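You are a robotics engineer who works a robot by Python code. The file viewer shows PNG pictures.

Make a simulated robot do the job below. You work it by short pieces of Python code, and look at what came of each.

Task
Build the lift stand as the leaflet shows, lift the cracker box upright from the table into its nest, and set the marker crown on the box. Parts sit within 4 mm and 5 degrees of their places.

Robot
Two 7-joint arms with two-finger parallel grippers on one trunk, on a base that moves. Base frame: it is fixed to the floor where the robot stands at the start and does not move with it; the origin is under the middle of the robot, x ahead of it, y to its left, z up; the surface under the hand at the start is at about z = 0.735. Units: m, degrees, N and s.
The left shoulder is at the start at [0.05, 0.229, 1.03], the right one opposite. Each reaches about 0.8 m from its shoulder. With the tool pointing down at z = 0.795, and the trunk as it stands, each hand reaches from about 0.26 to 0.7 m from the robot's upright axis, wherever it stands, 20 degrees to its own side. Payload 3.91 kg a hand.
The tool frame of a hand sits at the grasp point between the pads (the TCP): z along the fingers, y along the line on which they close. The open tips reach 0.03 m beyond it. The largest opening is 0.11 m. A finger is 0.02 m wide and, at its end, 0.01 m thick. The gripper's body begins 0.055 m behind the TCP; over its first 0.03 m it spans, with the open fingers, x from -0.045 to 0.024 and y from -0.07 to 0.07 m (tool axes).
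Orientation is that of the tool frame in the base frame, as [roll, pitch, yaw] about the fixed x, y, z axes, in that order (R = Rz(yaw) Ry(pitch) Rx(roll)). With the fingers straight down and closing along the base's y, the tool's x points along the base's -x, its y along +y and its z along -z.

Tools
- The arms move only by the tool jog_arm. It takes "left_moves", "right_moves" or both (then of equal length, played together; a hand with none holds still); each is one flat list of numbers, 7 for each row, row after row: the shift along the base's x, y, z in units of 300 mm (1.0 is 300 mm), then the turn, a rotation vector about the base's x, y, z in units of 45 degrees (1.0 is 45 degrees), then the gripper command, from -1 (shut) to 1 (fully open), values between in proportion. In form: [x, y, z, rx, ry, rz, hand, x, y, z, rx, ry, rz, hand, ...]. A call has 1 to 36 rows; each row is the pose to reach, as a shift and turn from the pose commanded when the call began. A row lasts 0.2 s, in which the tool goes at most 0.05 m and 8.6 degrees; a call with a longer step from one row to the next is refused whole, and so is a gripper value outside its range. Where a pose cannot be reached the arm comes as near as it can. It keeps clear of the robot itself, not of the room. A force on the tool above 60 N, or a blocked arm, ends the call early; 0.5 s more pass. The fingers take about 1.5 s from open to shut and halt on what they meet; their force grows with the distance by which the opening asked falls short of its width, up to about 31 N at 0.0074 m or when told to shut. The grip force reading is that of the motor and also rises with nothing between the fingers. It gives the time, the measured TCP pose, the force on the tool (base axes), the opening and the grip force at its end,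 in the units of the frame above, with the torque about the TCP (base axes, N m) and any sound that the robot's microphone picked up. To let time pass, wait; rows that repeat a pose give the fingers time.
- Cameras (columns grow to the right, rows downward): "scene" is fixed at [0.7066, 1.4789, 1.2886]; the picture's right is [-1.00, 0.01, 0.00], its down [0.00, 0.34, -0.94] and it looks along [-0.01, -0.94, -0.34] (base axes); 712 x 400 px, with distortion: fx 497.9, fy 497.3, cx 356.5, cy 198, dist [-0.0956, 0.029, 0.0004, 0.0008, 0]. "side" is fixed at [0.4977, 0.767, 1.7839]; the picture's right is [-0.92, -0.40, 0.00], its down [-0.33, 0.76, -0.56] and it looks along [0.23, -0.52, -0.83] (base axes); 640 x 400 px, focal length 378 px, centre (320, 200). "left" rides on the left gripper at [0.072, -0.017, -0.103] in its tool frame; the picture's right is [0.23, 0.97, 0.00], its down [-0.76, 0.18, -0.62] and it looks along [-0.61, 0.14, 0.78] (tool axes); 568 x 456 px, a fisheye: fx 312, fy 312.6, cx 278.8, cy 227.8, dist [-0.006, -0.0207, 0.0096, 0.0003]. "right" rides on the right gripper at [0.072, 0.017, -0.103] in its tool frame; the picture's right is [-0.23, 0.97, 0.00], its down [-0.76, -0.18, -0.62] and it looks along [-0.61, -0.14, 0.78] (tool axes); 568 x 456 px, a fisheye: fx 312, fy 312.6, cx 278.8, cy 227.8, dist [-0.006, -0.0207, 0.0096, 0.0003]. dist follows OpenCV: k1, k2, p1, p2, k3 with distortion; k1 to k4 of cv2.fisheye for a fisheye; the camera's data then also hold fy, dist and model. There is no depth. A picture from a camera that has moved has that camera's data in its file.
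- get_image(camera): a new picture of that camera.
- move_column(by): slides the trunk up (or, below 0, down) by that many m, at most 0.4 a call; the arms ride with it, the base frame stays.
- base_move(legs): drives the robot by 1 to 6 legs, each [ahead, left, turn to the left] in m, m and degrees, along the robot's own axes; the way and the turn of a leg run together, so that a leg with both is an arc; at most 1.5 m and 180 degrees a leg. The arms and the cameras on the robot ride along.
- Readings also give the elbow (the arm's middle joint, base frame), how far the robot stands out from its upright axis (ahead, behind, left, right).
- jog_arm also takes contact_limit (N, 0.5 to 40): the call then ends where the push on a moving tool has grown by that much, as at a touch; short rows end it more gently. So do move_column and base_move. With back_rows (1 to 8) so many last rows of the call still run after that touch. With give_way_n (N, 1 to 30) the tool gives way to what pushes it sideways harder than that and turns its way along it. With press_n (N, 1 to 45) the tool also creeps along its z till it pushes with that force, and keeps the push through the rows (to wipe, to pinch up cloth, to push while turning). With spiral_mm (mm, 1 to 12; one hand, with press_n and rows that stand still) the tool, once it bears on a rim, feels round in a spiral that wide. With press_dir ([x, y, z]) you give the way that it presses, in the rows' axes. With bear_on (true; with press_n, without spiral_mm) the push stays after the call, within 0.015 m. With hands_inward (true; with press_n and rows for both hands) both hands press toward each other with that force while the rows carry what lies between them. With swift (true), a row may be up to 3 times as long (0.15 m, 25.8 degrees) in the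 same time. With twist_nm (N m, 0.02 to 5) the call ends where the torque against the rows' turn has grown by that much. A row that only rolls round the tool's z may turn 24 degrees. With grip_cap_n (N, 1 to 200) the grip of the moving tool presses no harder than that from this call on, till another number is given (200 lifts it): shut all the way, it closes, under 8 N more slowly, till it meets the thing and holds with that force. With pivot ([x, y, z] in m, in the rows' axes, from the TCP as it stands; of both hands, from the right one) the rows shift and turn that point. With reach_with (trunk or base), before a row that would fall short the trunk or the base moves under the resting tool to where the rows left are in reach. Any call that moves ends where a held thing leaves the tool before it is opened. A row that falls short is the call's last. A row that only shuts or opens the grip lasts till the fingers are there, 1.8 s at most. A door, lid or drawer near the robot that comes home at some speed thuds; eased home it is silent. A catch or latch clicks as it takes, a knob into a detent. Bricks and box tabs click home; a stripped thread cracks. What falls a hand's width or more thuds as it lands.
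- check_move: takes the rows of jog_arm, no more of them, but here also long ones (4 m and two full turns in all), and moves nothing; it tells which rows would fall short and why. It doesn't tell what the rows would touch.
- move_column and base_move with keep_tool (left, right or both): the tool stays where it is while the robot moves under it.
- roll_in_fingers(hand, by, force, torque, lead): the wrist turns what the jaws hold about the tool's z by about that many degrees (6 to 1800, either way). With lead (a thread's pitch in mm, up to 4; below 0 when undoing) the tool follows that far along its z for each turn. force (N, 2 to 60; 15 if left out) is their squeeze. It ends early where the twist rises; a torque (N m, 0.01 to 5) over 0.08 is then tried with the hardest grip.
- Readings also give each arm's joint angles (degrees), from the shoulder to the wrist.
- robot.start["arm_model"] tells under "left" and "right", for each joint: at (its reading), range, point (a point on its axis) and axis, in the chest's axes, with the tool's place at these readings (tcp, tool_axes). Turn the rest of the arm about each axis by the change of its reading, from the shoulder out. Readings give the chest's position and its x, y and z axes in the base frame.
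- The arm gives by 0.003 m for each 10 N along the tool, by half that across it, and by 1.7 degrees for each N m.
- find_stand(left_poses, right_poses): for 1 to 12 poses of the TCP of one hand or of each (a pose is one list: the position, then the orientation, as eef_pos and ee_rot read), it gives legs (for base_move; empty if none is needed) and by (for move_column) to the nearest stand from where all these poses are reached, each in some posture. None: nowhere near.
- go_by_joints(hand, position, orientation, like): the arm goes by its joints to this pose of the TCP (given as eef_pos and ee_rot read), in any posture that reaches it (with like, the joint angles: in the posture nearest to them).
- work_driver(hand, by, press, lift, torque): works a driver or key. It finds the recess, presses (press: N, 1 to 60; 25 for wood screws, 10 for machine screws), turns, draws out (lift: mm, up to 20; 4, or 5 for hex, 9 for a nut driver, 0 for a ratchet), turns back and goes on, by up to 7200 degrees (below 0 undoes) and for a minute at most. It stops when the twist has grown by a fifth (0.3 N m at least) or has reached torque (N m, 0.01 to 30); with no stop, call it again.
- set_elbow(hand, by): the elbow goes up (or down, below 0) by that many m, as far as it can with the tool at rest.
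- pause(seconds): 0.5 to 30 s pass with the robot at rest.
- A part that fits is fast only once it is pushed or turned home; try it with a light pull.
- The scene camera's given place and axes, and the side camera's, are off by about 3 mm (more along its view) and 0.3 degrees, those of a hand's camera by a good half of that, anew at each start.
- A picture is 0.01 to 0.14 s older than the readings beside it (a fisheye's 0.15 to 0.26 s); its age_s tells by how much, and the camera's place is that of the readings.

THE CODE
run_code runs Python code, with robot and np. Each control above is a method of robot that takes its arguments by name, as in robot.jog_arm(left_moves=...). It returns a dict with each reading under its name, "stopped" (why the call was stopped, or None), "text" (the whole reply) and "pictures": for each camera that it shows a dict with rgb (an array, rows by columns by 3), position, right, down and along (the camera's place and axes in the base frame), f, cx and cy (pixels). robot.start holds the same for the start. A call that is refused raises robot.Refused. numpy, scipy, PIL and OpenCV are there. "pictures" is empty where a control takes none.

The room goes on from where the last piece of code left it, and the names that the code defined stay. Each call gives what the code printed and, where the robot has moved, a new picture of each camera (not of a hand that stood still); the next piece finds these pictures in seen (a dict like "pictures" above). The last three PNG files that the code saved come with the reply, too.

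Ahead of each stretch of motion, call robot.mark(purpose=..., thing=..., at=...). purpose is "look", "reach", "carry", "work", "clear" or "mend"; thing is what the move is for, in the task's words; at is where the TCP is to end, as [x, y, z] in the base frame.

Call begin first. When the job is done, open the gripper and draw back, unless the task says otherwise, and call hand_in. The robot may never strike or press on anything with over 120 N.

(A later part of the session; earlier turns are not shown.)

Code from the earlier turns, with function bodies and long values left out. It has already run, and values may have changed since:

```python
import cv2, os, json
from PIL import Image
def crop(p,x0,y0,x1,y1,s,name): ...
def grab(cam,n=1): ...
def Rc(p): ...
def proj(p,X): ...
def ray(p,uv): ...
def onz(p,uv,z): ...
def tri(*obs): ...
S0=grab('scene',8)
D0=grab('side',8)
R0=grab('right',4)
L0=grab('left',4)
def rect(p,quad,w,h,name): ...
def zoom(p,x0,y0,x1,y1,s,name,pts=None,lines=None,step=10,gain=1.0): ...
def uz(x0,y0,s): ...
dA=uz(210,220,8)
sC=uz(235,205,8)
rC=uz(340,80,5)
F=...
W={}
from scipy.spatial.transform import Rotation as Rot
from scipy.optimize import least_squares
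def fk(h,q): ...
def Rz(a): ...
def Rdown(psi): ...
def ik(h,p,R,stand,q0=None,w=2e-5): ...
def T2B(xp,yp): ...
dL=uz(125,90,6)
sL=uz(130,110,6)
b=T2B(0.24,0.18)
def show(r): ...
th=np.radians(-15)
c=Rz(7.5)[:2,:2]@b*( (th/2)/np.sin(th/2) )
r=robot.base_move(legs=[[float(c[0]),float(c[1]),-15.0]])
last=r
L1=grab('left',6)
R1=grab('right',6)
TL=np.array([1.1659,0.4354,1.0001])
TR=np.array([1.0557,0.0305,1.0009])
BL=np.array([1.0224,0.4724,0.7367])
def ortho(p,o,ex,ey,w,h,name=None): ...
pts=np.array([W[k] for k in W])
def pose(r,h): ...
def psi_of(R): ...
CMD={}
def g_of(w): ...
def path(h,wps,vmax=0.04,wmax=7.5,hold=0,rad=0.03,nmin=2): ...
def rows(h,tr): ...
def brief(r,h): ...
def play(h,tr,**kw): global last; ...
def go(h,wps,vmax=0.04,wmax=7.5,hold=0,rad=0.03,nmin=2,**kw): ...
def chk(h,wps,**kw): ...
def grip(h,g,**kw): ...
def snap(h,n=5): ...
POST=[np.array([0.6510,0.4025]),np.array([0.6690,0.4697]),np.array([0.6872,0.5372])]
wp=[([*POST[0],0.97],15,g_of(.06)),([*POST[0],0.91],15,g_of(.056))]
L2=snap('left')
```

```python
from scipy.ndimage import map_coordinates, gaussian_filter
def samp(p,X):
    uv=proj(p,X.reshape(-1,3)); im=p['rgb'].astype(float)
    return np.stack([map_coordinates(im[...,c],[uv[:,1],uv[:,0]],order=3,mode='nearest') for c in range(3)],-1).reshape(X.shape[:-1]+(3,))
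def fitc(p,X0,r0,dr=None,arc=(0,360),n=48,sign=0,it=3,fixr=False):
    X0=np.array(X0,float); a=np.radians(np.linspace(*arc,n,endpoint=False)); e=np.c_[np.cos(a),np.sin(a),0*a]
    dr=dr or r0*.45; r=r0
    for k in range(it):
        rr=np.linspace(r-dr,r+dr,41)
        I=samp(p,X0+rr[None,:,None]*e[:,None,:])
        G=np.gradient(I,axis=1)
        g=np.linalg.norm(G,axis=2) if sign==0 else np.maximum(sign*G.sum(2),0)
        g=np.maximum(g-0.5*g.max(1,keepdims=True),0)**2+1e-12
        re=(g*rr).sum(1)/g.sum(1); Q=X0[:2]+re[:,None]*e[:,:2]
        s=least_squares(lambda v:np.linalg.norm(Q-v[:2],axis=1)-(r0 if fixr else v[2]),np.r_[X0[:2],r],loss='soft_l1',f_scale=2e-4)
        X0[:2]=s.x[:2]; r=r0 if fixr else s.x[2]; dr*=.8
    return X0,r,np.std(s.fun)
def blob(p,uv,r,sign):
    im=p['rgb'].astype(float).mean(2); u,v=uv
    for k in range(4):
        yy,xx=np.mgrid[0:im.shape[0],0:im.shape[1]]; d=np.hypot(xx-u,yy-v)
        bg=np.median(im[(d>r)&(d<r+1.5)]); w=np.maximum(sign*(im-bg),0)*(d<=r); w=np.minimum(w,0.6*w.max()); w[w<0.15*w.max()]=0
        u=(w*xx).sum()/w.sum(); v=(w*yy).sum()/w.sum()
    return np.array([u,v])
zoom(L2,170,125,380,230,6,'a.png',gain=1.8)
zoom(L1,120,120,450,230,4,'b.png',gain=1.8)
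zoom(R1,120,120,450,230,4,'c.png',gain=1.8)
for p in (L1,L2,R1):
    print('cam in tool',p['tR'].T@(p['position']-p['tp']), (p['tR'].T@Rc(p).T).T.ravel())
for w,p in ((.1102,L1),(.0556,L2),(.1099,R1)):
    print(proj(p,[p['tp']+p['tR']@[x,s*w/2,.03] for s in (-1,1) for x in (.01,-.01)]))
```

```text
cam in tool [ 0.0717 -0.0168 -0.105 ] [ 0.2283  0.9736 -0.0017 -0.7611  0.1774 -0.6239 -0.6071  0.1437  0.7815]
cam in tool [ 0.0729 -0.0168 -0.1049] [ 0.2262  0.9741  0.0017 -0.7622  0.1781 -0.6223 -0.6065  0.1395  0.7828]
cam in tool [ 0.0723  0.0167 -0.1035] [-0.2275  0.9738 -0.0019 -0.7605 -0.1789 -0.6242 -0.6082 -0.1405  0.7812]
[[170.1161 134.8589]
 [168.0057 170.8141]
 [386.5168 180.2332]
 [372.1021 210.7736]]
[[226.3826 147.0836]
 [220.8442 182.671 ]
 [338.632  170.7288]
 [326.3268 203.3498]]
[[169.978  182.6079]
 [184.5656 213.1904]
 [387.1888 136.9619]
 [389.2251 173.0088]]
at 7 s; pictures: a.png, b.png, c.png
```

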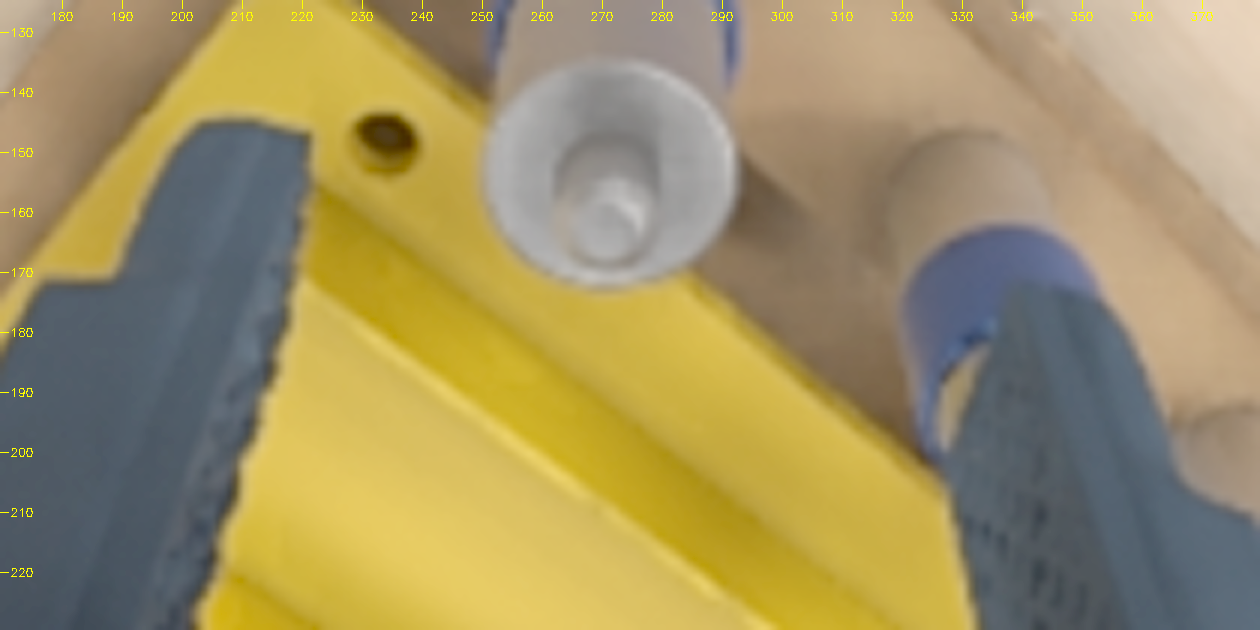

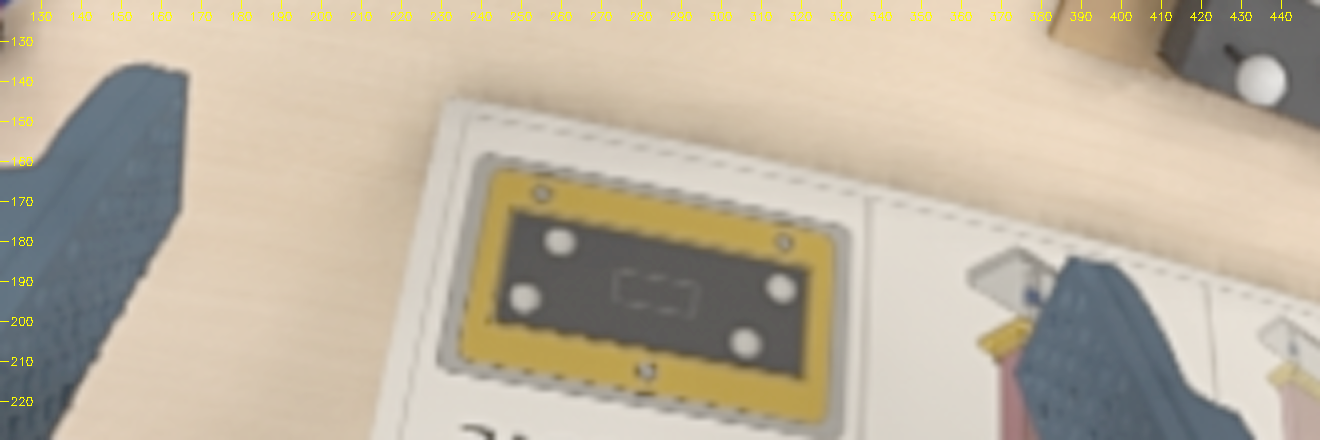

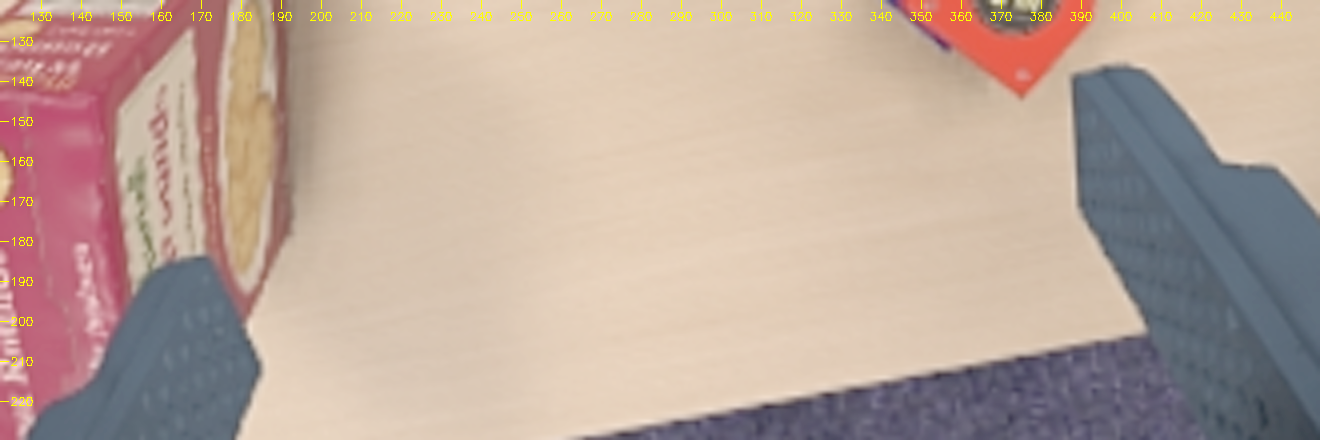

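```python
S0['cam']='scene'; D0['cam']='side'
HP={'left':[L0,L1,L2],'right':[R0,R1]}
for h in HP:
    for p in HP[h]: p['cam']=h
COR={k:np.zeros(6) for k in ('scene','side','left','right')}
def cor(p,c=None):
    c=COR[p['cam']] if c is None else c
    R=Rc(p); q=dict(p); q['position']=p['position']+R.T@c[:3]; R2=Rot.from_rotvec(c[3:]).as_matrix()@R
    q['right'],q['down'],q['along']=R2; return q
def mount(h):
    t=np.mean([p['tR'].T@(p['position']-p['tp']) for p in HP[h]],0)
    R=Rot.from_matrix([Rc(p)@p['tR'] for p in HP[h]]).mean().as_matrix()
    q=dict(HP[h][0]); q['position']=t; q['right'],q['down'],q['along']=R; return q
def tcp_of(p):
    m=mount(p['cam']); R=Rc(p).T@Rc(m); return p['position']-R@m['position'],R
OBS={}
def add(k,p,uv,s=0.3): OBS.setdefault(k,[]).append((p,np.array(uv,float),s))
def addc(k,p,uv,z,r,s=0.25,**kw):
    q=cor(p); X,rr,e=fitc(q,onz(q,uv,z),r,**kw); u=proj(q,X)[0]; add(k,p,u,s); print(k,p['cam'],u,u-uv,round(rr,4),round(e,5))
lb=uz(300,0,5); lc=uz(20,0,5); l2=uz(140,40,4)
for k,kk in (('A','holeA(far left)'),('B','holeB(far right)'),('C','holeC(near)')):
    for p,uv in F[kk][:2]:
        b=blob(p,uv,3.5,-1); add(k,p,b,.25); print(k,b-uv)
addc('C',R0,rC(650,397),.757,.0065); addc('A',L1,lc(821,293),.757,.0065); addc('B',L1,lc(407,64),.757,.0065)
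addc('A',R1,(439.5,37),.757,.0065); addc('B',R1,(357,6),.757,.0065); addc('B',L0,(60,214.5),.757,.0065)
for k in ('b1','b2','b3','b4','nh1','nh2','top1','top2','top3','cup'):
    for p,uv in F[k]: add(k,p,uv,.35)
for k,uv in (('b1',(676,701)),('b2',(752,575)),('b3',(965,818)),('b4',(1092,763))): add(k,L1,lb(*uv),.3)
addc('nh2',L1,lb(1162,279),.759,.0052); add('nh1',L1,lb(832,57),.5); addc('nh1',L2,l2(378,436),.759,.0052)
addc('nh3',L1,lb(910,452),.759,.0052); add('nh3',D0,dA(453,452),.7)
addc('top1',L2,l2(527,457),.852,.012,dr=.002); addc('cup',L1,lb(247,163),.79,.025,dr=.002)
add('cup',L2,(50,147),1.0)
FING={'left':[((.01,-.0551,.03),(166.5,137.9)),((-.01,-.0551,.03),(164.6,172)),((.01,.0551,.03),(387.2,183.8)),((-.01,.0551,.03),(373.7,212.5)),((.01,-.0278,.03),(221.5,146.7)),((.01,.0278,.03),(337.6,171.7)),((-.01,.0278,.03),(326.3,202.5))],
'right':[((.01,-.055,.03),(171.5,184)),((-.01,-.055,.03),(184.7,212)),((.01,.055,.03),(387.7,138.5)),((-.01,.055,.03),(389.4,171.5))]}
def bundle(verbose=True):
    ks=[k for k in OBS if len(OBS[k])>1]; cs=list(COR); M={h:mount(h) for h in HP}
    X0=np.array([tri(*[(cor(p),uv) for p,uv,s in OBS[k]])[0] for k in ks])
    def f(v,det=False):
        C={c:v[6*i:6*i+6] for i,c in enumerate(cs)}; fs=v[24:27]; X=v[27:].reshape(-1,3); o=[]; cache={}
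        for k,x in zip(ks,X):
            e=[]
            for p,uv,s in OBS[k]:
                if id(p) not in cache: cache[id(p)]=cor(p,C[p['cam']])
                d=proj(cache[id(p)],x)[0]-uv; o+=list(d/s); e.append(p['cam'][:2]+str(np.round(d,1)))
            if det: print(k,x,*e)
        for h in FING:
            q=cor(M[h],C[h])
            for x,uv in FING[h]:
                x=np.array(x); x=x+[np.sign(x[0])*fs[0],np.sign(x[1])*fs[1],fs[2]]
                d=proj(q,x)[0]-uv; o+=list(d/.7)
                if det: print(h,x,d)
        o+=list(fs/[.001,.0007,.001])
        for c in cs: o+=list(C[c]/(np.array([.003,.003,.005,.005,.005,.005])*(1 if c in('scene','side') else .55)))
        return np.array(o)
    s=least_squares(f,np.r_[np.concatenate([COR[c] for c in cs]),0,0,0,X0.ravel()],loss='soft_l1',x_scale=.001)
    for i,c in enumerate(cs): COR[c]=s.x[6*i:6*i+6]; print(c,COR[c][:3]*1000,np.degrees(COR[c][3:]))
    if verbose: f(s.x,True)
    return dict(zip(ks,s.x[27:].reshape(-1,3)))
PT=bundle()
print(cor(mount('left'))['position'],cor(mount('right'))['position'],tcp_of(L2))
```

```text
A [-0.01   -0.0075]
A [-0.3505 -0.4901]
B [-0.0358  0.0877]
B [-0.7867 -1.8699]
C [0.0168 0.0835]
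C [-0.0169  0.0755]
C right [469.5125 159.0665] [-0.0875  0.0665] 0.0083 0.00027
A left [183.779   58.4171] [-0.021   0.2171] 0.0083 0.00013
B left [100.9853  12.4832] [-0.0147  0.0832] 0.0084 0.00015
A right [439.2437  37.1786] [-0.2563  0.1786] 0.0084 0.00019
B right [356.6939   5.6268] [-0.3061 -0.3732] 0.0084 0.0002
B left [ 59.735  214.9594] [-0.265   0.4594] 0.0084 0.0004
nh2 left [531.9121  55.5453] [-0.0879  0.1453] 0.0051 0.00045
nh1 left [233.5447 148.6906] [-0.5803  0.0656] 0.0053 0.00029
nh3 left [481.7221  90.0983] [0.1221 0.0983] 0.0053 0.00025
top1 left [271.0903 153.7686] [-0.2847 -0.1064] 0.0118 0.00016
cup left [348.8958  32.4065] [-0.1042  0.2065] 0.0266 0.0003
scene [-0.6471 -0.3535  3.4426] [-0.0114  0.1217 -0.0396]
side [-0.2613 -0.1146  1.8725] [-0.0371 -0.0325  0.1286]
left [ 1.3191 -0.9941  1.7819] [-0.0007  0.135   0.064 ]
right [ 0.3233 -0.26   -1.2341] [0.2862 0.1275 0.1316]
A [0.7813 0.0217 0.7594] si[0.1 0. ] sc[ 0.1 -0.1] le[ 0.1 -0.1] ri[-0.   0.2]
B [ 0.692  -0.0859  0.7606] si[ 0.1 -0.1] sc[0.3 1.3] le[ 0.  -0.2] ri[-0.1  0.1] le[-0.   0.2]
C [0.6636 0.0296 0.7577] si[-0.2  0. ] sc[-0.6 -0.5] ri[-0.  -0.3]
b1 [0.8821 0.3391 0.8021] si[-0.1 -0.2] sc[0.1 0.1] le[ 0. -0.]
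b2 [0.8488 0.3621 0.7903] si[0.1 0.1] sc[ 0.1 -0. ] le[-0.   0.1]
b3 [0.9147 0.4564 0.7939] si[-0.   0.1] sc[0.1 0. ] le[-0.   0.1]
b4 [0.8828 0.4837 0.8143] si[0.  0.1] sc[-0.1 -0.1] le[-0. -0.]
nh1 [0.7025 0.3866 0.7588] si[-0.  -0.2] sc[0.1 0. ] le[-0.5 -0.3] le[0.1 0.1]
nh2 [0.7379 0.5219 0.7592] si[0.2 0.1] sc[-0.2 -0. ] le[ 0. -0.]
top1 [0.652  0.4002 0.8517] si[ 0. -0.] sc[-0.  0.] le[0. 0.]
top2 [0.6698 0.4674 0.852 ] si[-0. -0.] sc[0. 0.]
top3 [0.6879 0.5354 0.8525] si[-0.1 -0.1] sc[0.1 0. ]
cup [0.7565 0.2189 0.7903] si[-0.2  0.2] sc[-0.3  0. ] ri[ 0.1 -0.1] le[-0. -0.] le[-2.2 -0.3]
nh3 [0.8131 0.4296 0.7596] le[-0.  0.] si[0.2 0.1]
left [ 0.0093 -0.0555  0.0296] [-0.089 -0.04 ]
left [-0.0093 -0.0555  0.0296] [ 0.1524 -0.376 ]
left [0.0093 0.0555 0.0296] [-0.2708  0.0607]
left [-0.0093  0.0555  0.0296] [-0.4218  0.0906]
left [ 0.0093 -0.0282  0.0296] [0.4789 0.3914]
left [0.0093 0.0282 0.0296] [ 0.1744 -0.2692]
left [-0.0093  0.0282  0.0296] [-0.1775 -0.1597]
right [ 0.0093 -0.0554  0.0296] [-0.4426 -0.3344]
right [-0.0093 -0.0554  0.0296] [-0.1472 -0.1532]
right [0.0093 0.0554 0.0296] [0.2903 0.1099]
right [-0.0093  0.0554  0.0296] [0.4042 0.3984]
[ 0.0718 -0.0152 -0.1031] [ 0.0734  0.0172 -0.1046] (array([0.6497, 0.4028, 0.9074]), array([[-0.9657, -0.2596,  0.0026],
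       [-0.2596,  0.9657,  0.0018],
       [-0.003 ,  0.001 , -1.    ]]))
at 7 s; pictures: none, as the robot has not moved
```

```python
def err(p): return tcp_of(p)[0]-CMD[p['cam']]['p']
def snap(h,n=5):
    p=grab(h,n); p['tp'],p['tR']=pose(last,h); p['hand']=h; p['cam']=h; HP[h].append(p); p['cmd']=dict(CMD[h]); return p
e=err(L2); print(e)
tgt=np.r_[PT['top1'][:2],0.852]-e
robot.mark(purpose='reach',thing='first post of the lift stand',at=list(tgt))
go('left',[(tgt,15,g_of(.05))],vmax=.025)
L3=snap('left'); print(tcp_of(L3)[0],err(L3))
grip('left',-1)
L4=snap('left'); print(tcp_of(L4)[0])
zoom(L3,200,100,360,280,5,'a.png'); zoom(L4,200,100,360,280,5,'b.png')
```

```text
[-0.0013  0.0003 -0.0026]
t 8.8 stop: None | left [0.6526, 0.4012, 0.8535] [179.9, -0.2, -165.1] F [-0.2, 0.6, 0.1] M [0.01, 0.02, 0.01] w 0.0502 0.1 q [70.3, 92.9, -94.6, 129.5, -105.1, 71.1, -110.7] chest 1.1507
   > left joints allow a turn about the tool's z of: [60.0, -280.0]
[0.6526 0.401  0.8535] [-0.0006  0.0011 -0.0011]
t 9.5 stop: None | left [0.6525, 0.4013, 0.8533] [179.9, -0.2, -165.1] F [0.1, 1.3, -0.3] M [0.01, -0.03, -0.04] w 0.0234 30.7 q [70.2, 92.9, -94.6, 129.5, -105.1, 71.1, -110.7] chest 1.1507
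   > left joints allow a turn about the tool's z of: [60.0, -280.0]
[0.6525 0.4011 0.8534]
at 10 s; pictures: scene, left, side, a.png, b.png
```

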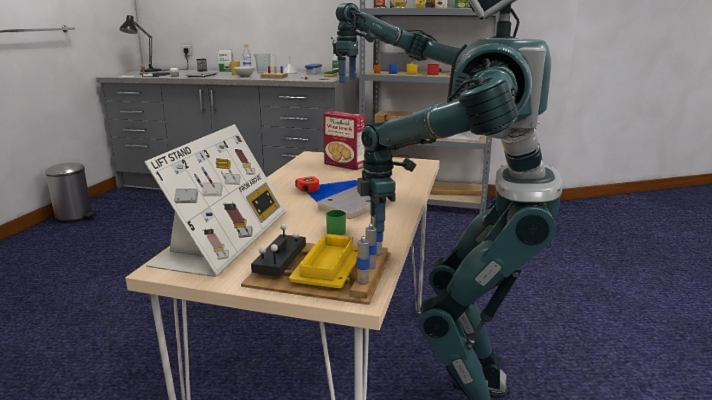

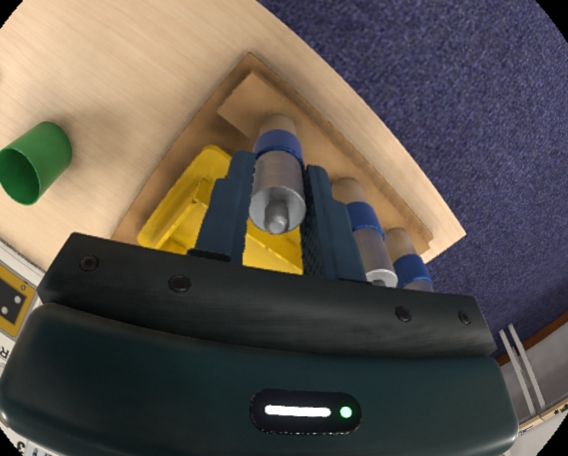

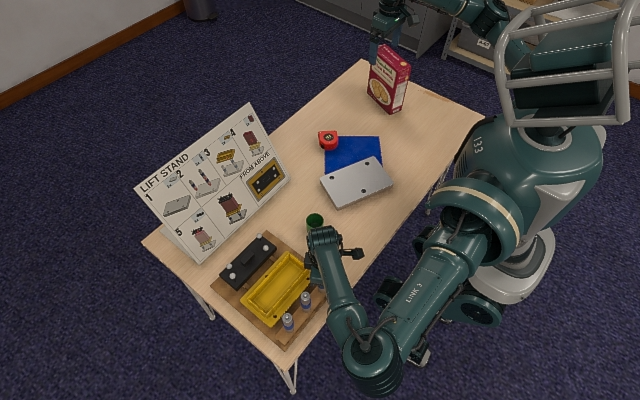

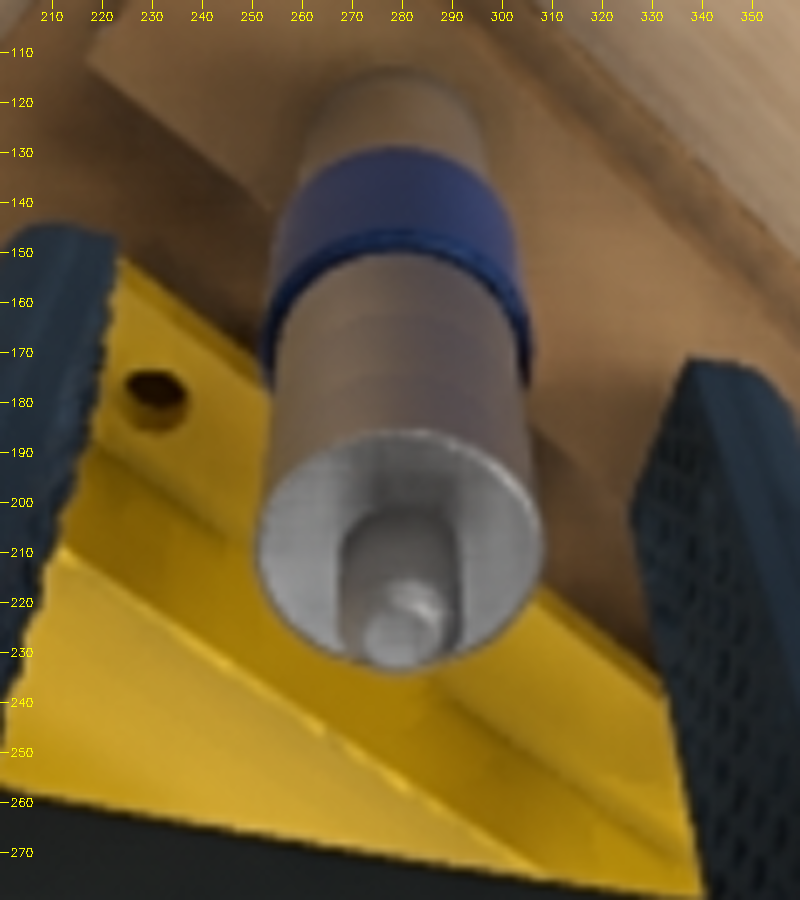

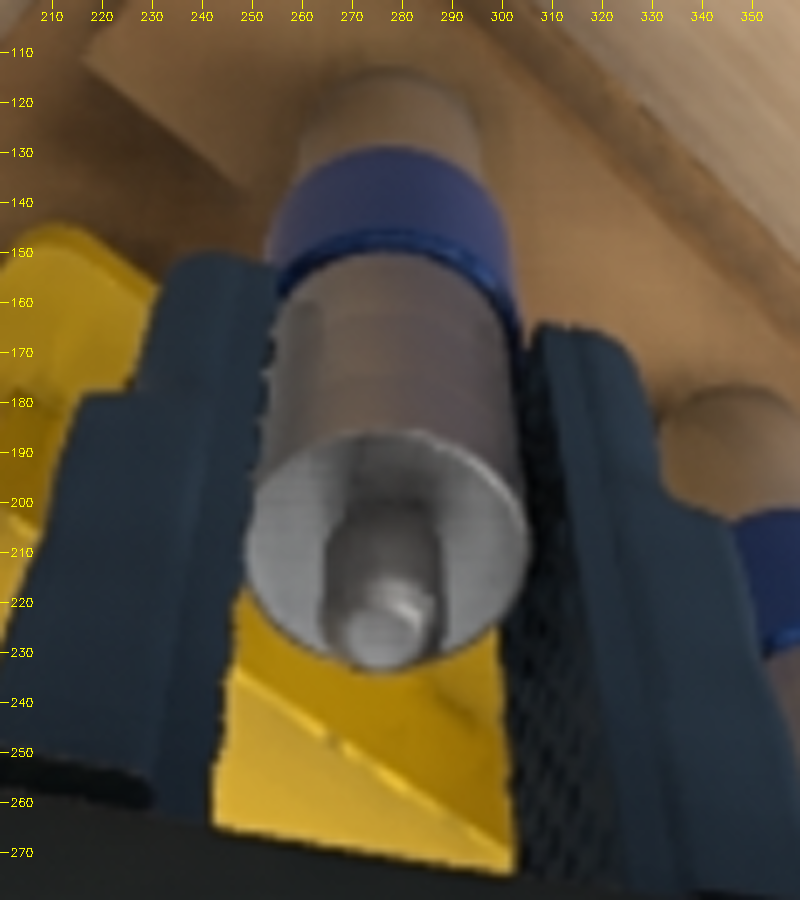

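```python
addc('top1',L3,(279.5,210),.852,.012,dr=.002)
def topcirc(p,dz=-0.0017):
    q=cor(p); t,R=tcp_of(p); X,r,e=fitc(q,t+[0,0,dz],.012,dr=.002,fixr=False); return R.T@(X-t),r,e
print(topcirc(L4))
p0=CMD['left']['p']; HB=PT['B']
robot.mark(purpose='carry',thing='first post to its hole in the base plate',at=[HB[0],HB[1],0.853])
go('left',[(p0+[0,0,.085],15,-1),([HB[0],HB[1],0.932],15,-1)],rad=.04)
L5=snap('left'); print(tcp_of(L5),err(L5),topcirc(L5))
zoom(L5,180,40,380,260,5,'a.png',pts=proj(cor(L5),list(PT.values())))
S1=grab('scene',4); zoom(S1,300,120,400,230,8,'b.png')
```

```text
top1 left [279.5668 210.3629] [0.0668 0.3629] 0.0117 0.00021
(array([-0.0009,  0.0004,  0.0017]), np.float64(0.011774836412241202), np.float64(0.0002913394053314569))
t 13.1 stop: None | left [0.6932, -0.0853, 0.9309] [180.0, -0.1, -165.1] F [0.7, 0.4, -0.9] M [-0.01, -0.01, 0.0] w 0.0233 31.1 q [83.8, -1.0, -88.8, 75.2, -96.2, 89.7, -73.8] chest 1.1576
   > left joints allow a turn about the tool's z of: [90.0, -250.0]
(array([ 0.6922, -0.0867,  0.9306]), array([[-0.9666, -0.2564, -0.0026],
       [-0.2564,  0.9666,  0.0005],
       [ 0.0024,  0.0011, -1.    ]])) [ 0.0001 -0.0008 -0.0014] (array([-0.0009,  0.    ,  0.0017]), np.float64(0.011911834793283208), np.float64(0.0003600843574493566))
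at 13 s; pictures: scene, left, side, a.png, b.png
```

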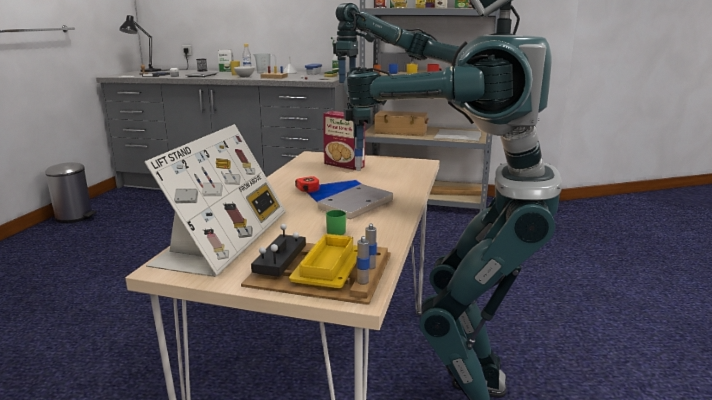

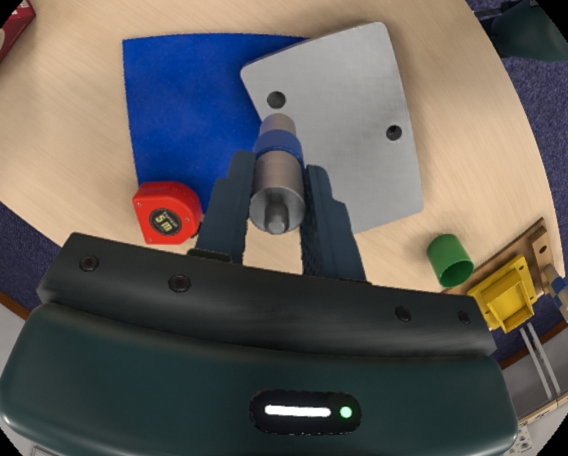

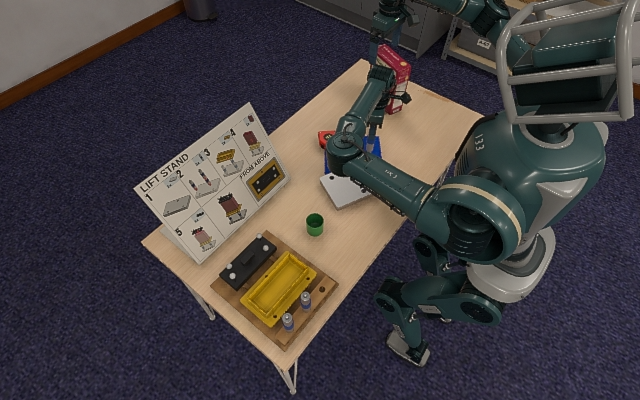

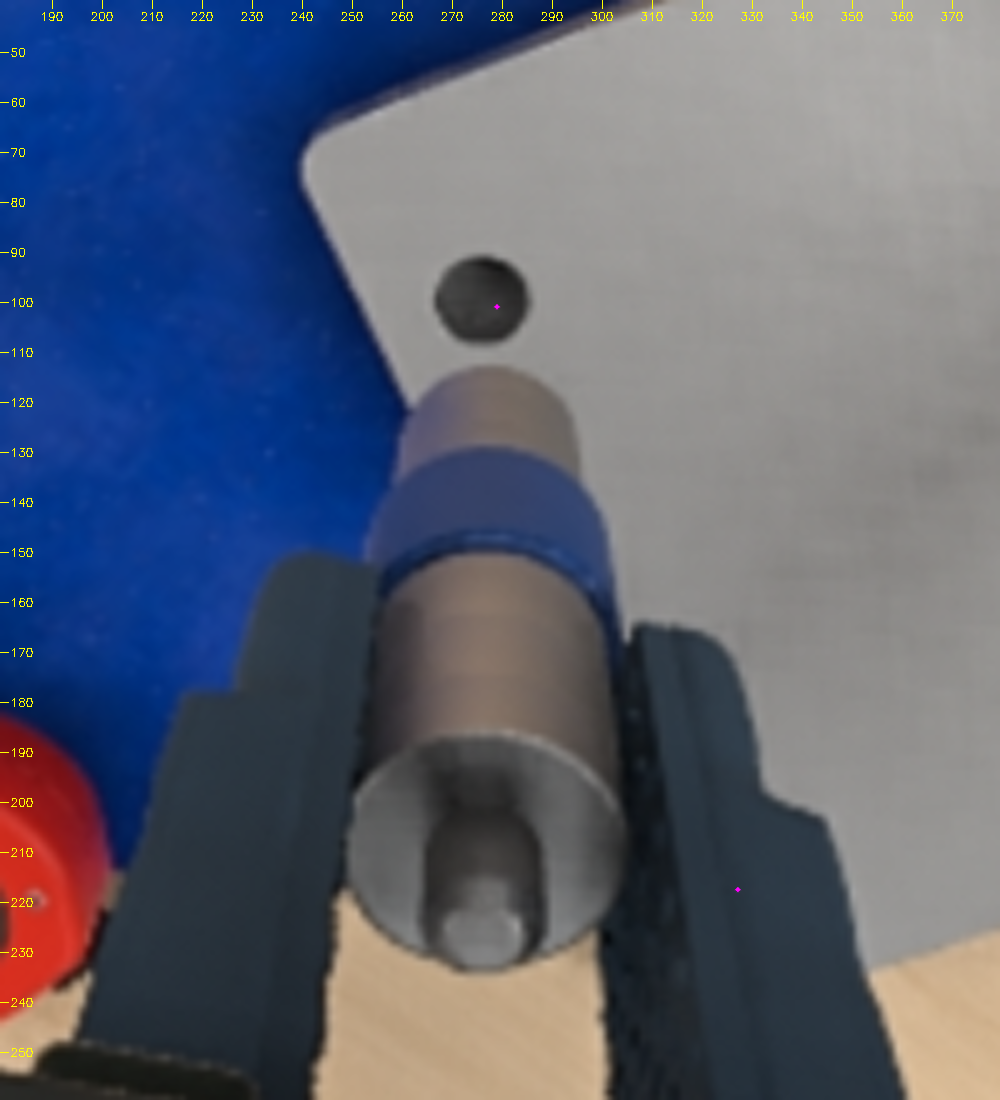

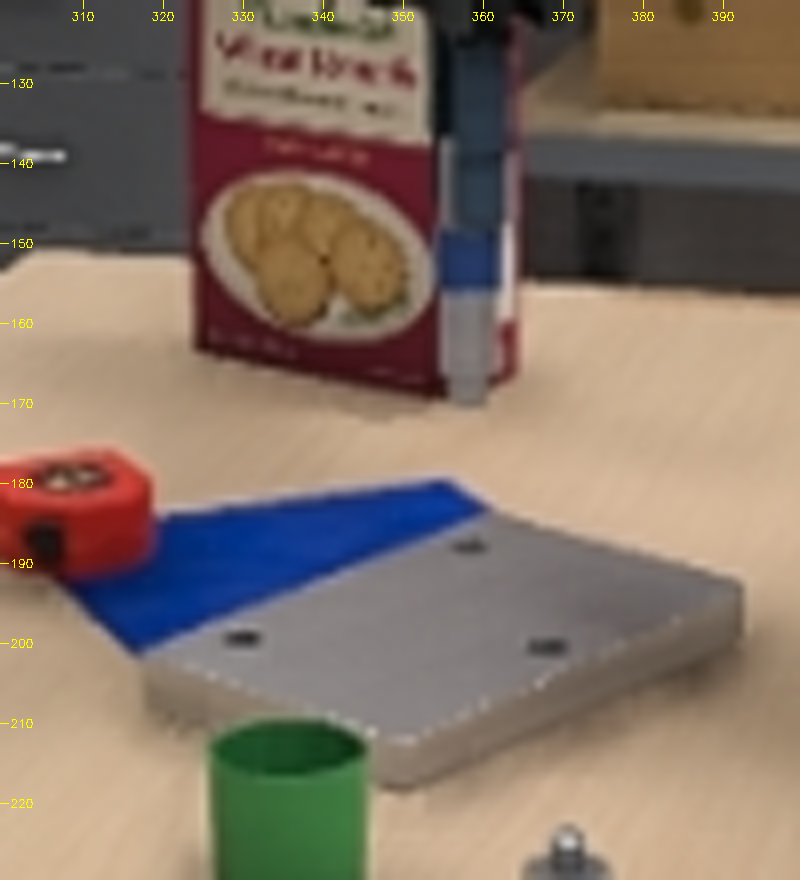

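```python
addc('B',L5,(276,99.5),.758,.0083); addc('C',L5,(393.5,132),.758,.0083)
def footc(p,L=.0955,r=.0119):
    q=cor(p); t,R=tcp_of(p); a=psi_of(R)+180
    X,rr,e=fitc(q,t+R@[-.0009,0,.0017+L],r,dr=.002,arc=(a-75,a+75),fixr=True); return X,R.T@(X-t),e
for L in (.093,.0955,.098): print(L,footc(L5,L))
for z in (.755,.758,.761): print(z,onz(cor(L5),OBS['B'][-1][1],z),onz(cor(L5),OBS['C'][-1][1],z))
# post length / rack height from the fixed cameras
q=cor(S0); print('post3 foot',[ (z,proj(q,[[.6879,.5354+.012,z]])[0]) for z in (.755,.757,.759,.852)], sC(1022,634),sC(1025,308))
D1=grab('side',4); D1['cam']='side'; S1['cam']='scene'
print('rack hole',onz(cor(D1),blob(D1,(322,290),3.5,-1),.757))
t,R=tcp_of(L5); print([(L,proj(cor(S1),t+[0,.008,-L])[0]) for L in (.097,.11,.113,.116)])
PT=bundle()
```

```text
B left [275.8619  99.6274] [-0.1381  0.1274] 0.0083 0.00011
C left [393.5775 132.5403] [0.0775 0.5403] 0.0082 0.00015
0.093 (array([ 0.6923, -0.0869,  0.8359]), array([-0.0003, -0.0003,  0.0947]), np.float64(0.00023706540579895407))
0.0955 (array([ 0.6929, -0.0865,  0.8334]), array([-0.001 , -0.0001,  0.0972]), np.float64(0.00020017807392525645))
0.098 (array([ 0.6936, -0.0861,  0.8309]), array([-0.0017,  0.0002,  0.0997]), np.float64(0.0002074131019265389))
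0.755 [ 0.6936 -0.0881  0.755 ] [0.6642 0.0268 0.755 ]
0.758 [ 0.6929 -0.0885  0.758 ] [0.6638 0.0252 0.758 ]
0.761 [ 0.6922 -0.0888  0.761 ] [0.6634 0.0236 0.761 ]
post3 foot [(0.755, array([362.8083, 285.0545])), (0.757, array([362.8112, 284.23  ])), (0.759, array([362.814 , 283.4042])), (0.852, array([362.9501, 243.6611]))] [362.3125 283.8125] [362.6875 243.0625]
rack hole [0.6527 0.3997 0.757 ]
[(0.097, array([357.8757, 166.64  ])), (0.11, array([357.8773, 170.4725])), (0.113, array([357.8776, 171.3541])), (0.116, array([357.878 , 172.2347]))]
scene [-1.0286 -2.2733 -0.1554] [ 0.1797  0.1837 -0.024 ]
side [-0.6232  0.2263  0.999 ] [-0.0016  0.0479  0.0946]
left [ 1.1564 -1.2054  3.9455] [0.1301 0.05   0.0073]
right [ 0.6213 -0.83    0.7174] [0.4303 0.2242 0.1478]
A [0.7836 0.0213 0.7553] si[0.1 0.2] sc[0.1 0.1] le[-0.1 -0.1] ri[0.1 0.2]
B [ 0.6943 -0.0869  0.7566] si[ 0.1 -0.1] sc[0.2 1.3] le[-0.2  0.1] ri[-0.   0.4] le[-0.2 -0.7] le[0.5 0.2]
C [0.6657 0.0283 0.7534] si[-0.1 -0.1] sc[-0.6 -0.4] ri[-1.2 -0.8] le[0.1 0.1]
b1 [0.8845 0.3401 0.7999] si[-0.1 -0.2] sc[0.1 0.1] le[ 0. -0.]
b2 [0.8511 0.3632 0.788 ] si[0.1 0.1] sc[ 0. -0.] le[-0.  0.]
b3 [0.9171 0.4577 0.792 ] si[-0.  0.] sc[0.1 0. ] le[-0.  0.]
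b4 [0.8851 0.485  0.8125] si[0. 0.] sc[-0.1 -0.1] le[ 0.  -0.1]
nh1 [0.7043 0.3877 0.7565] si[ 0.  -0.2] sc[0. 0.] le[-0.3 -0.4] le[0.  0.1]
nh2 [0.7399 0.5232 0.7571] si[ 0.2 -0. ] sc[-0.3  0. ] le[ 0.  -0.1]
top1 [0.6528 0.4025 0.852 ] si[0.1 0.1] sc[ 0.3 -0.6] le[2.7 2. ] le[-0.3 -0.2]
top2 [0.6713 0.4688 0.8504] si[-0. -0.] sc[0. 0.]
top3 [0.6894 0.537  0.8512] si[-0.1 -0.1] sc[0.1 0. ]
cup [0.7586 0.2195 0.7876] si[-0.2  0.2] sc[-0.3  0. ] ri[ 0.3 -0.3] le[-0.1  0. ] le[-2.2 -0.2]
nh3 [0.8154 0.4308 0.7574] le[-0.  0.] si[0.2 0.1]
left [ 0.0092 -0.0548  0.0293] [-0.2243 -0.008 ]
left [-0.0092 -0.0548  0.0293] [ 0.0429 -0.2743]
left [0.0092 0.0548 0.0293] [ 0.1234 -0.12  ]
left [-0.0092  0.0548  0.0293] [-0.0658 -0.1057]
left [ 0.0092 -0.0275  0.0293] [1.3308 0.5087]
left [0.0092 0.0275 0.0293] [-0.1033 -0.5478]
left [-0.0092  0.0275  0.0293] [-0.4672 -0.4083]
right [ 0.0092 -0.0547  0.0293] [-0.6409 -0.3016]
right [-0.0092 -0.0547  0.0293] [-0.286  -0.1531]
right [0.0092 0.0547 0.0293] [0.4888 0.0874]
right [-0.0092  0.0547  0.0293] [0.6008 0.4114]
at 13 s; pictures: none, as the robot has not moved
```

```python
ZP=.756
def holec(p,X,r=.0083,**kw):
    q=cor(p); X1,rr,e=fitc(q,[X[0],X[1],ZP],r,**kw); return X1,rr,e
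hB=onz(cor(L5),OBS['B'][-1][1],ZP); hC=onz(cor(L5),OBS['C'][-1][1],ZP); ft=footc(L5,.094)[0]
d=hB-ft; print(d)
p=CMD['left']['p']+[d[0],d[1],0]; p[2]=0.8735
go('left',[(p,15,-1)],vmax=.025)
L6=snap('left'); print(tcp_of(L6)[0],err(L6))
c6=holec(L6,hC); print(c6, c6[0]-hC); ft=footc(L6,.094); print(ft, 'miss',hB+(c6[0]-hC)-ft[0])
zoom(L6,180,40,440,260,5,'a.png')
S1=grab('scene',4); zoom(S1,320,150,400,220,12,'b.png')
```

```text
[ 0.001  -0.0013 -0.0789]
t 14.9 stop: None | left [0.6937, -0.087, 0.8729] [180.0, -0.1, -165.0] F [0.3, -0.7, -1.4] M [0.01, 0.02, -0.01] w 0.0233 30.8 q [78.7, -1.8, -92.7, 72.2, -99.9, 84.4, -75.1] chest 1.1576
   > left joints allow a turn about the tool's z of: [90.0, -250.0]
[ 0.694  -0.0875  0.8722] [ 0.0009 -0.0004 -0.0013]
(array([0.6649, 0.0286, 0.756 ]), np.float64(0.008246146089229434), np.float64(0.00012841752998822518)) [-0.0004  0.002   0.    ]
(array([ 0.6936, -0.087 ,  0.7765]), array([-0.    ,  0.0005,  0.0957]), np.float64(0.0007068860209513436)) miss [ 0.0004  0.0017 -0.0205]
at 15 s; pictures: scene, left, side, a.png, b.png
```

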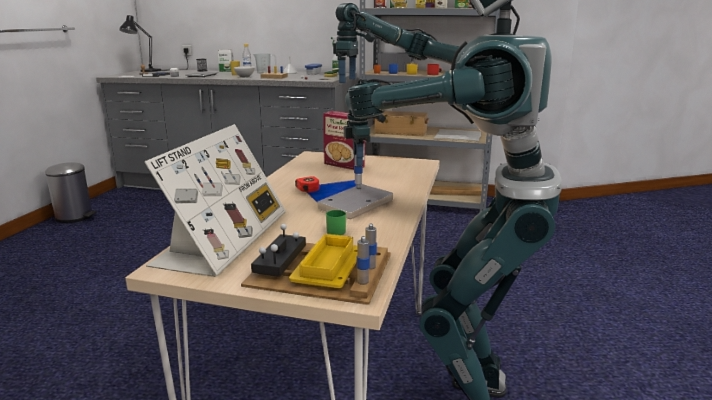

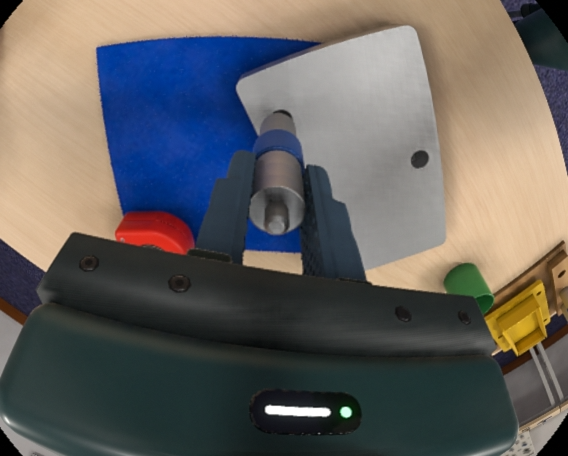

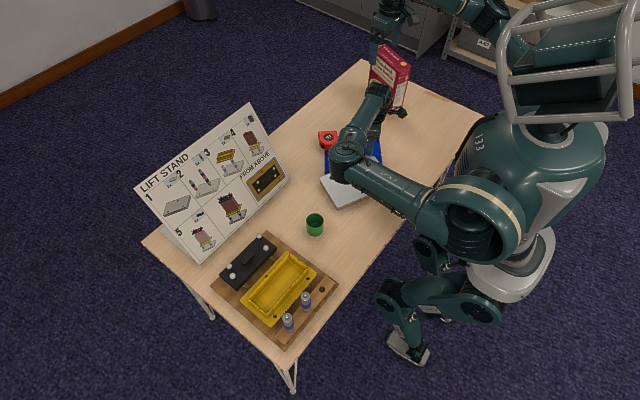

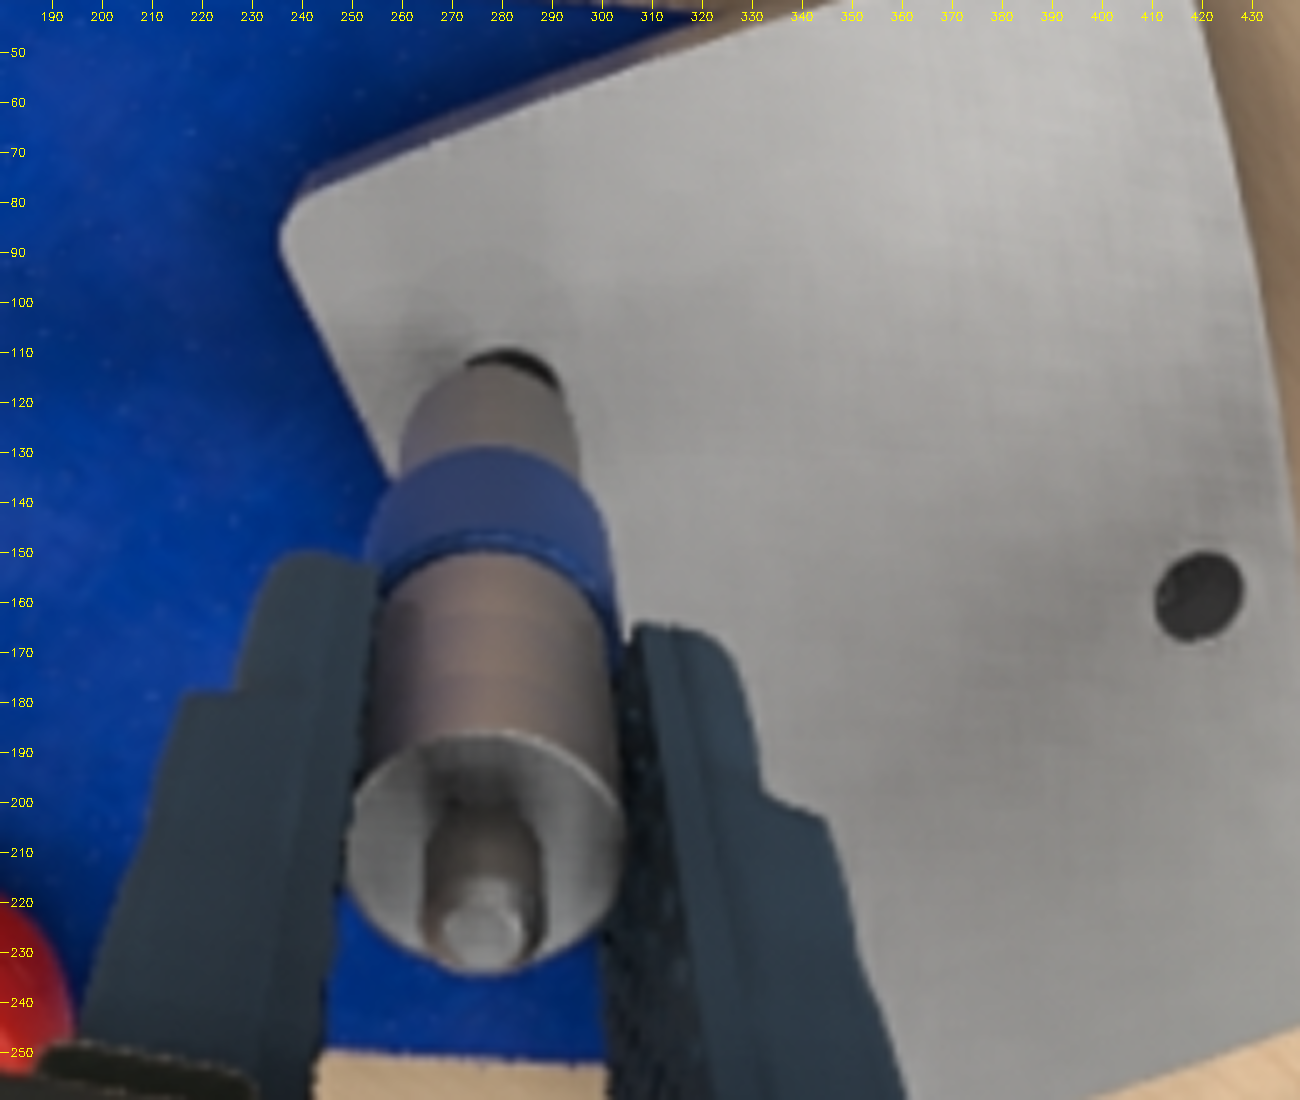

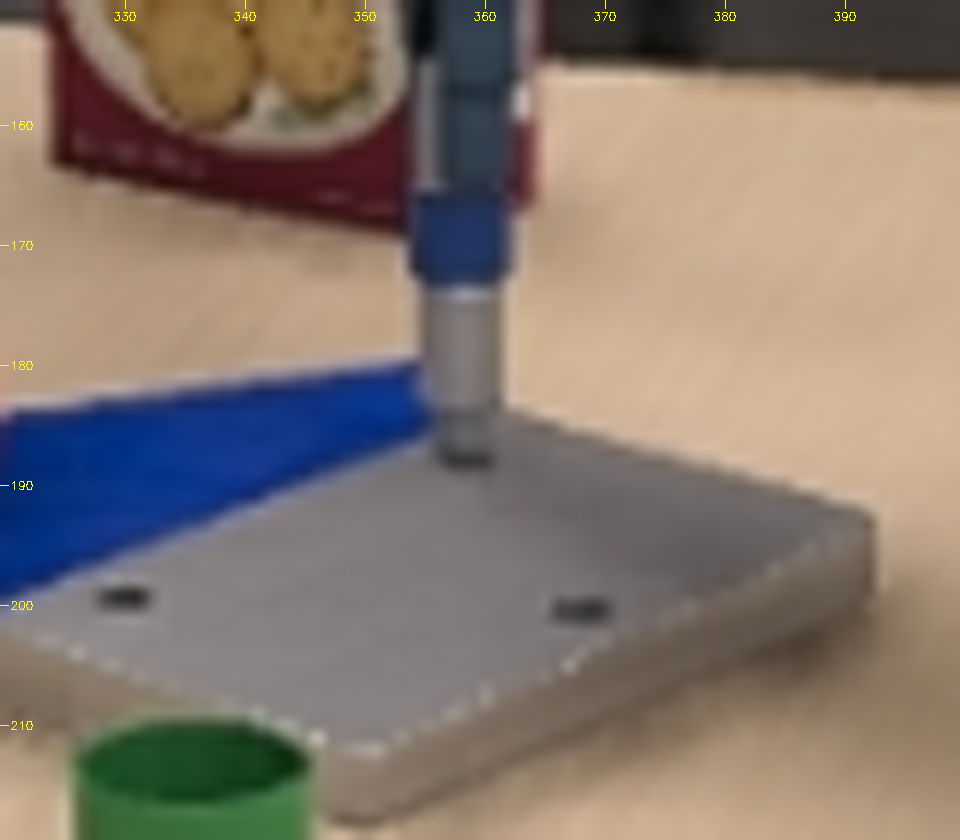

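```python
ftT=footc(L5,.094)[1]; print(ftT)
t,R=tcp_of(L6); ft=t+R@ftT; a=psi_of(R)+180
for z in (.755,.757,.759):
    X,r,e=fitc(cor(L6),[hB[0]-.0005,hB[1]+.002,z],.0083,dr=.002,arc=(a-55,a+15),sign=1,fixr=True); print(z,X,e,X-ft)
    cC=fitc(cor(L6),[*hC[:2],z],.0083)[0]; print('  BC',np.linalg.norm(cC-X),np.linalg.norm(onz(cor(L5),OBS['B'][-1][1],z)-onz(cor(L5),OBS['C'][-1][1],z)))
def circ(X,r,n=40): a=np.linspace(0,2*np.pi,n); return np.array(X)+r*np.c_[np.cos(a),np.sin(a),0*a]
X,r,e=fitc(cor(L6),[hB[0]-.0005,hB[1]+.002,ZP],.0083,dr=.002,arc=(a-55,a+15),sign=1,fixr=True)
zoom(L6,245,95,315,150,14,'a.png',lines=[proj(cor(L6),circ(X,.0083)),proj(cor(L6),circ(ft,.0119)),proj(cor(L6),circ([*ft[:2],ZP],.0083))])
```

```text
[-0.0016  0.0001  0.0957]
0.755 [ 0.6946 -0.0846  0.755 ] 7.357184691300052e-05 [-0.0006  0.0024 -0.0215]
  BC 0.1176891370550721 0.11801559344711024
0.757 [ 0.6941 -0.085   0.757 ] 7.024815206133889e-05 [-0.0011  0.002  -0.0195]
  BC 0.1166418921473371 0.11716337861390602
0.759 [ 0.6936 -0.0853  0.759 ] 6.705339777292512e-05 [-0.0017  0.0017 -0.0175]
  BC 0.1155946500851112 0.11631116378070183
at 15 s; pictures: a.png
```

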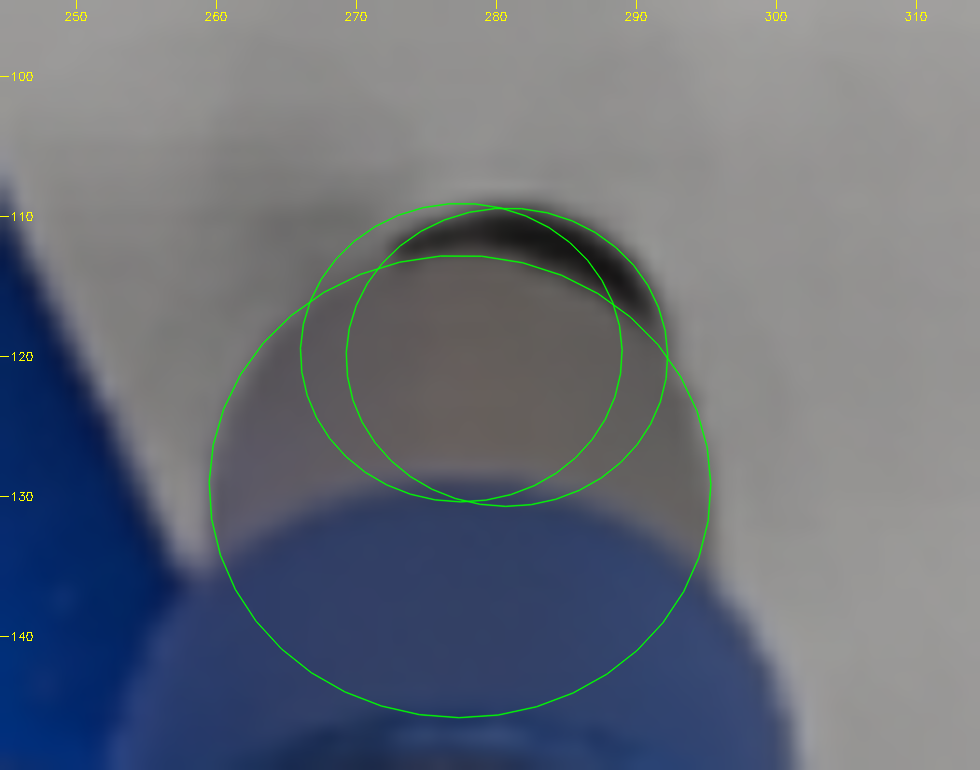

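```python
def rimmiss(p,ftT,zp=.7575,guess=(0,0),arc=45):
    t,R=tcp_of(p); ft=t+R@ftT; a=psi_of(R)+180-13
    X,r,e=fitc(cor(p),[ft[0]+guess[0],ft[1]+guess[1],zp],.0083,dr=.002,arc=(a-arc,a+arc),sign=1,fixr=True); return X-ft,e,X,ft
p=CMD['left']['p']+[-.0012,.0019,-.0015]
go('left',[(p,15,-1)])
L7=snap('left'); m,e,X,ft=rimmiss(L7,ftT,arc=30); print(m,e,tcp_of(L7)[0]); c7=holec(L7,hC); print(c7[0]-tcp_of(L7)[0]-(c6[0]-tcp_of(L6)[0]))
zoom(L7,245,95,315,150,14,'a.png',lines=[proj(cor(L7),circ(X,.0083)),proj(cor(L7),circ(ft,.0119)),proj(cor(L7),circ([*ft[:2],.7575],.0083))])
if np.hypot(*m[:2])<.0012:
    p=CMD['left']['p'].copy(); p[2]=.849
    go('left',[(p,15,-1)],vmax=.004,contact_limit=8)
    L8=snap('left'); S1=grab('scene',4); zoom(S1,320,150,400,220,12,'b.png')
```

```text
t 15.8 stop: None | left [0.6911, -0.0857, 0.8728] [180.0, -0.1, -165.1] F [0.2, -0.1, -1.6] M [0.02, -0.01, 0.0] w 0.0233 31.1 q [78.6, -1.4, -92.8, 73.1, -100.1, 84.3, -74.6] chest 1.1576
   > left joints allow a turn about the tool's z of: [90.0, -250.0]
[ 0.0004  0.0011 -0.0184] 7.317546847860522e-05 [ 0.6914 -0.0853  0.8716]
[ 0.0018 -0.0014  0.0007]
t 18.0 stop: stopped in row 8 (left hand): the force on the tool changed by as much as was asked; the commanded pose now lies on the row's line, as far along as the tool got | left [0.6922, -0.0851, 0.857] [179.9, 0.0, -165.1] F [-0.3, 1.8, 4.3] M [0.05, 0.0, -0.01] w 0.0233 30.8 q [77.2, -1.9, -94.0, 71.6, -101.0, 82.8, -75.2] chest 1.1576
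   > left joints allow a turn about the tool's z of: [90.0, -270.0]
   > stopped in row 8 (left hand): the force on the tool changed by as much as was asked; the commanded pose now lies on the row's line, as far along as the tool got
at 18 s; pictures: scene, left, side, a.png, b.png
```

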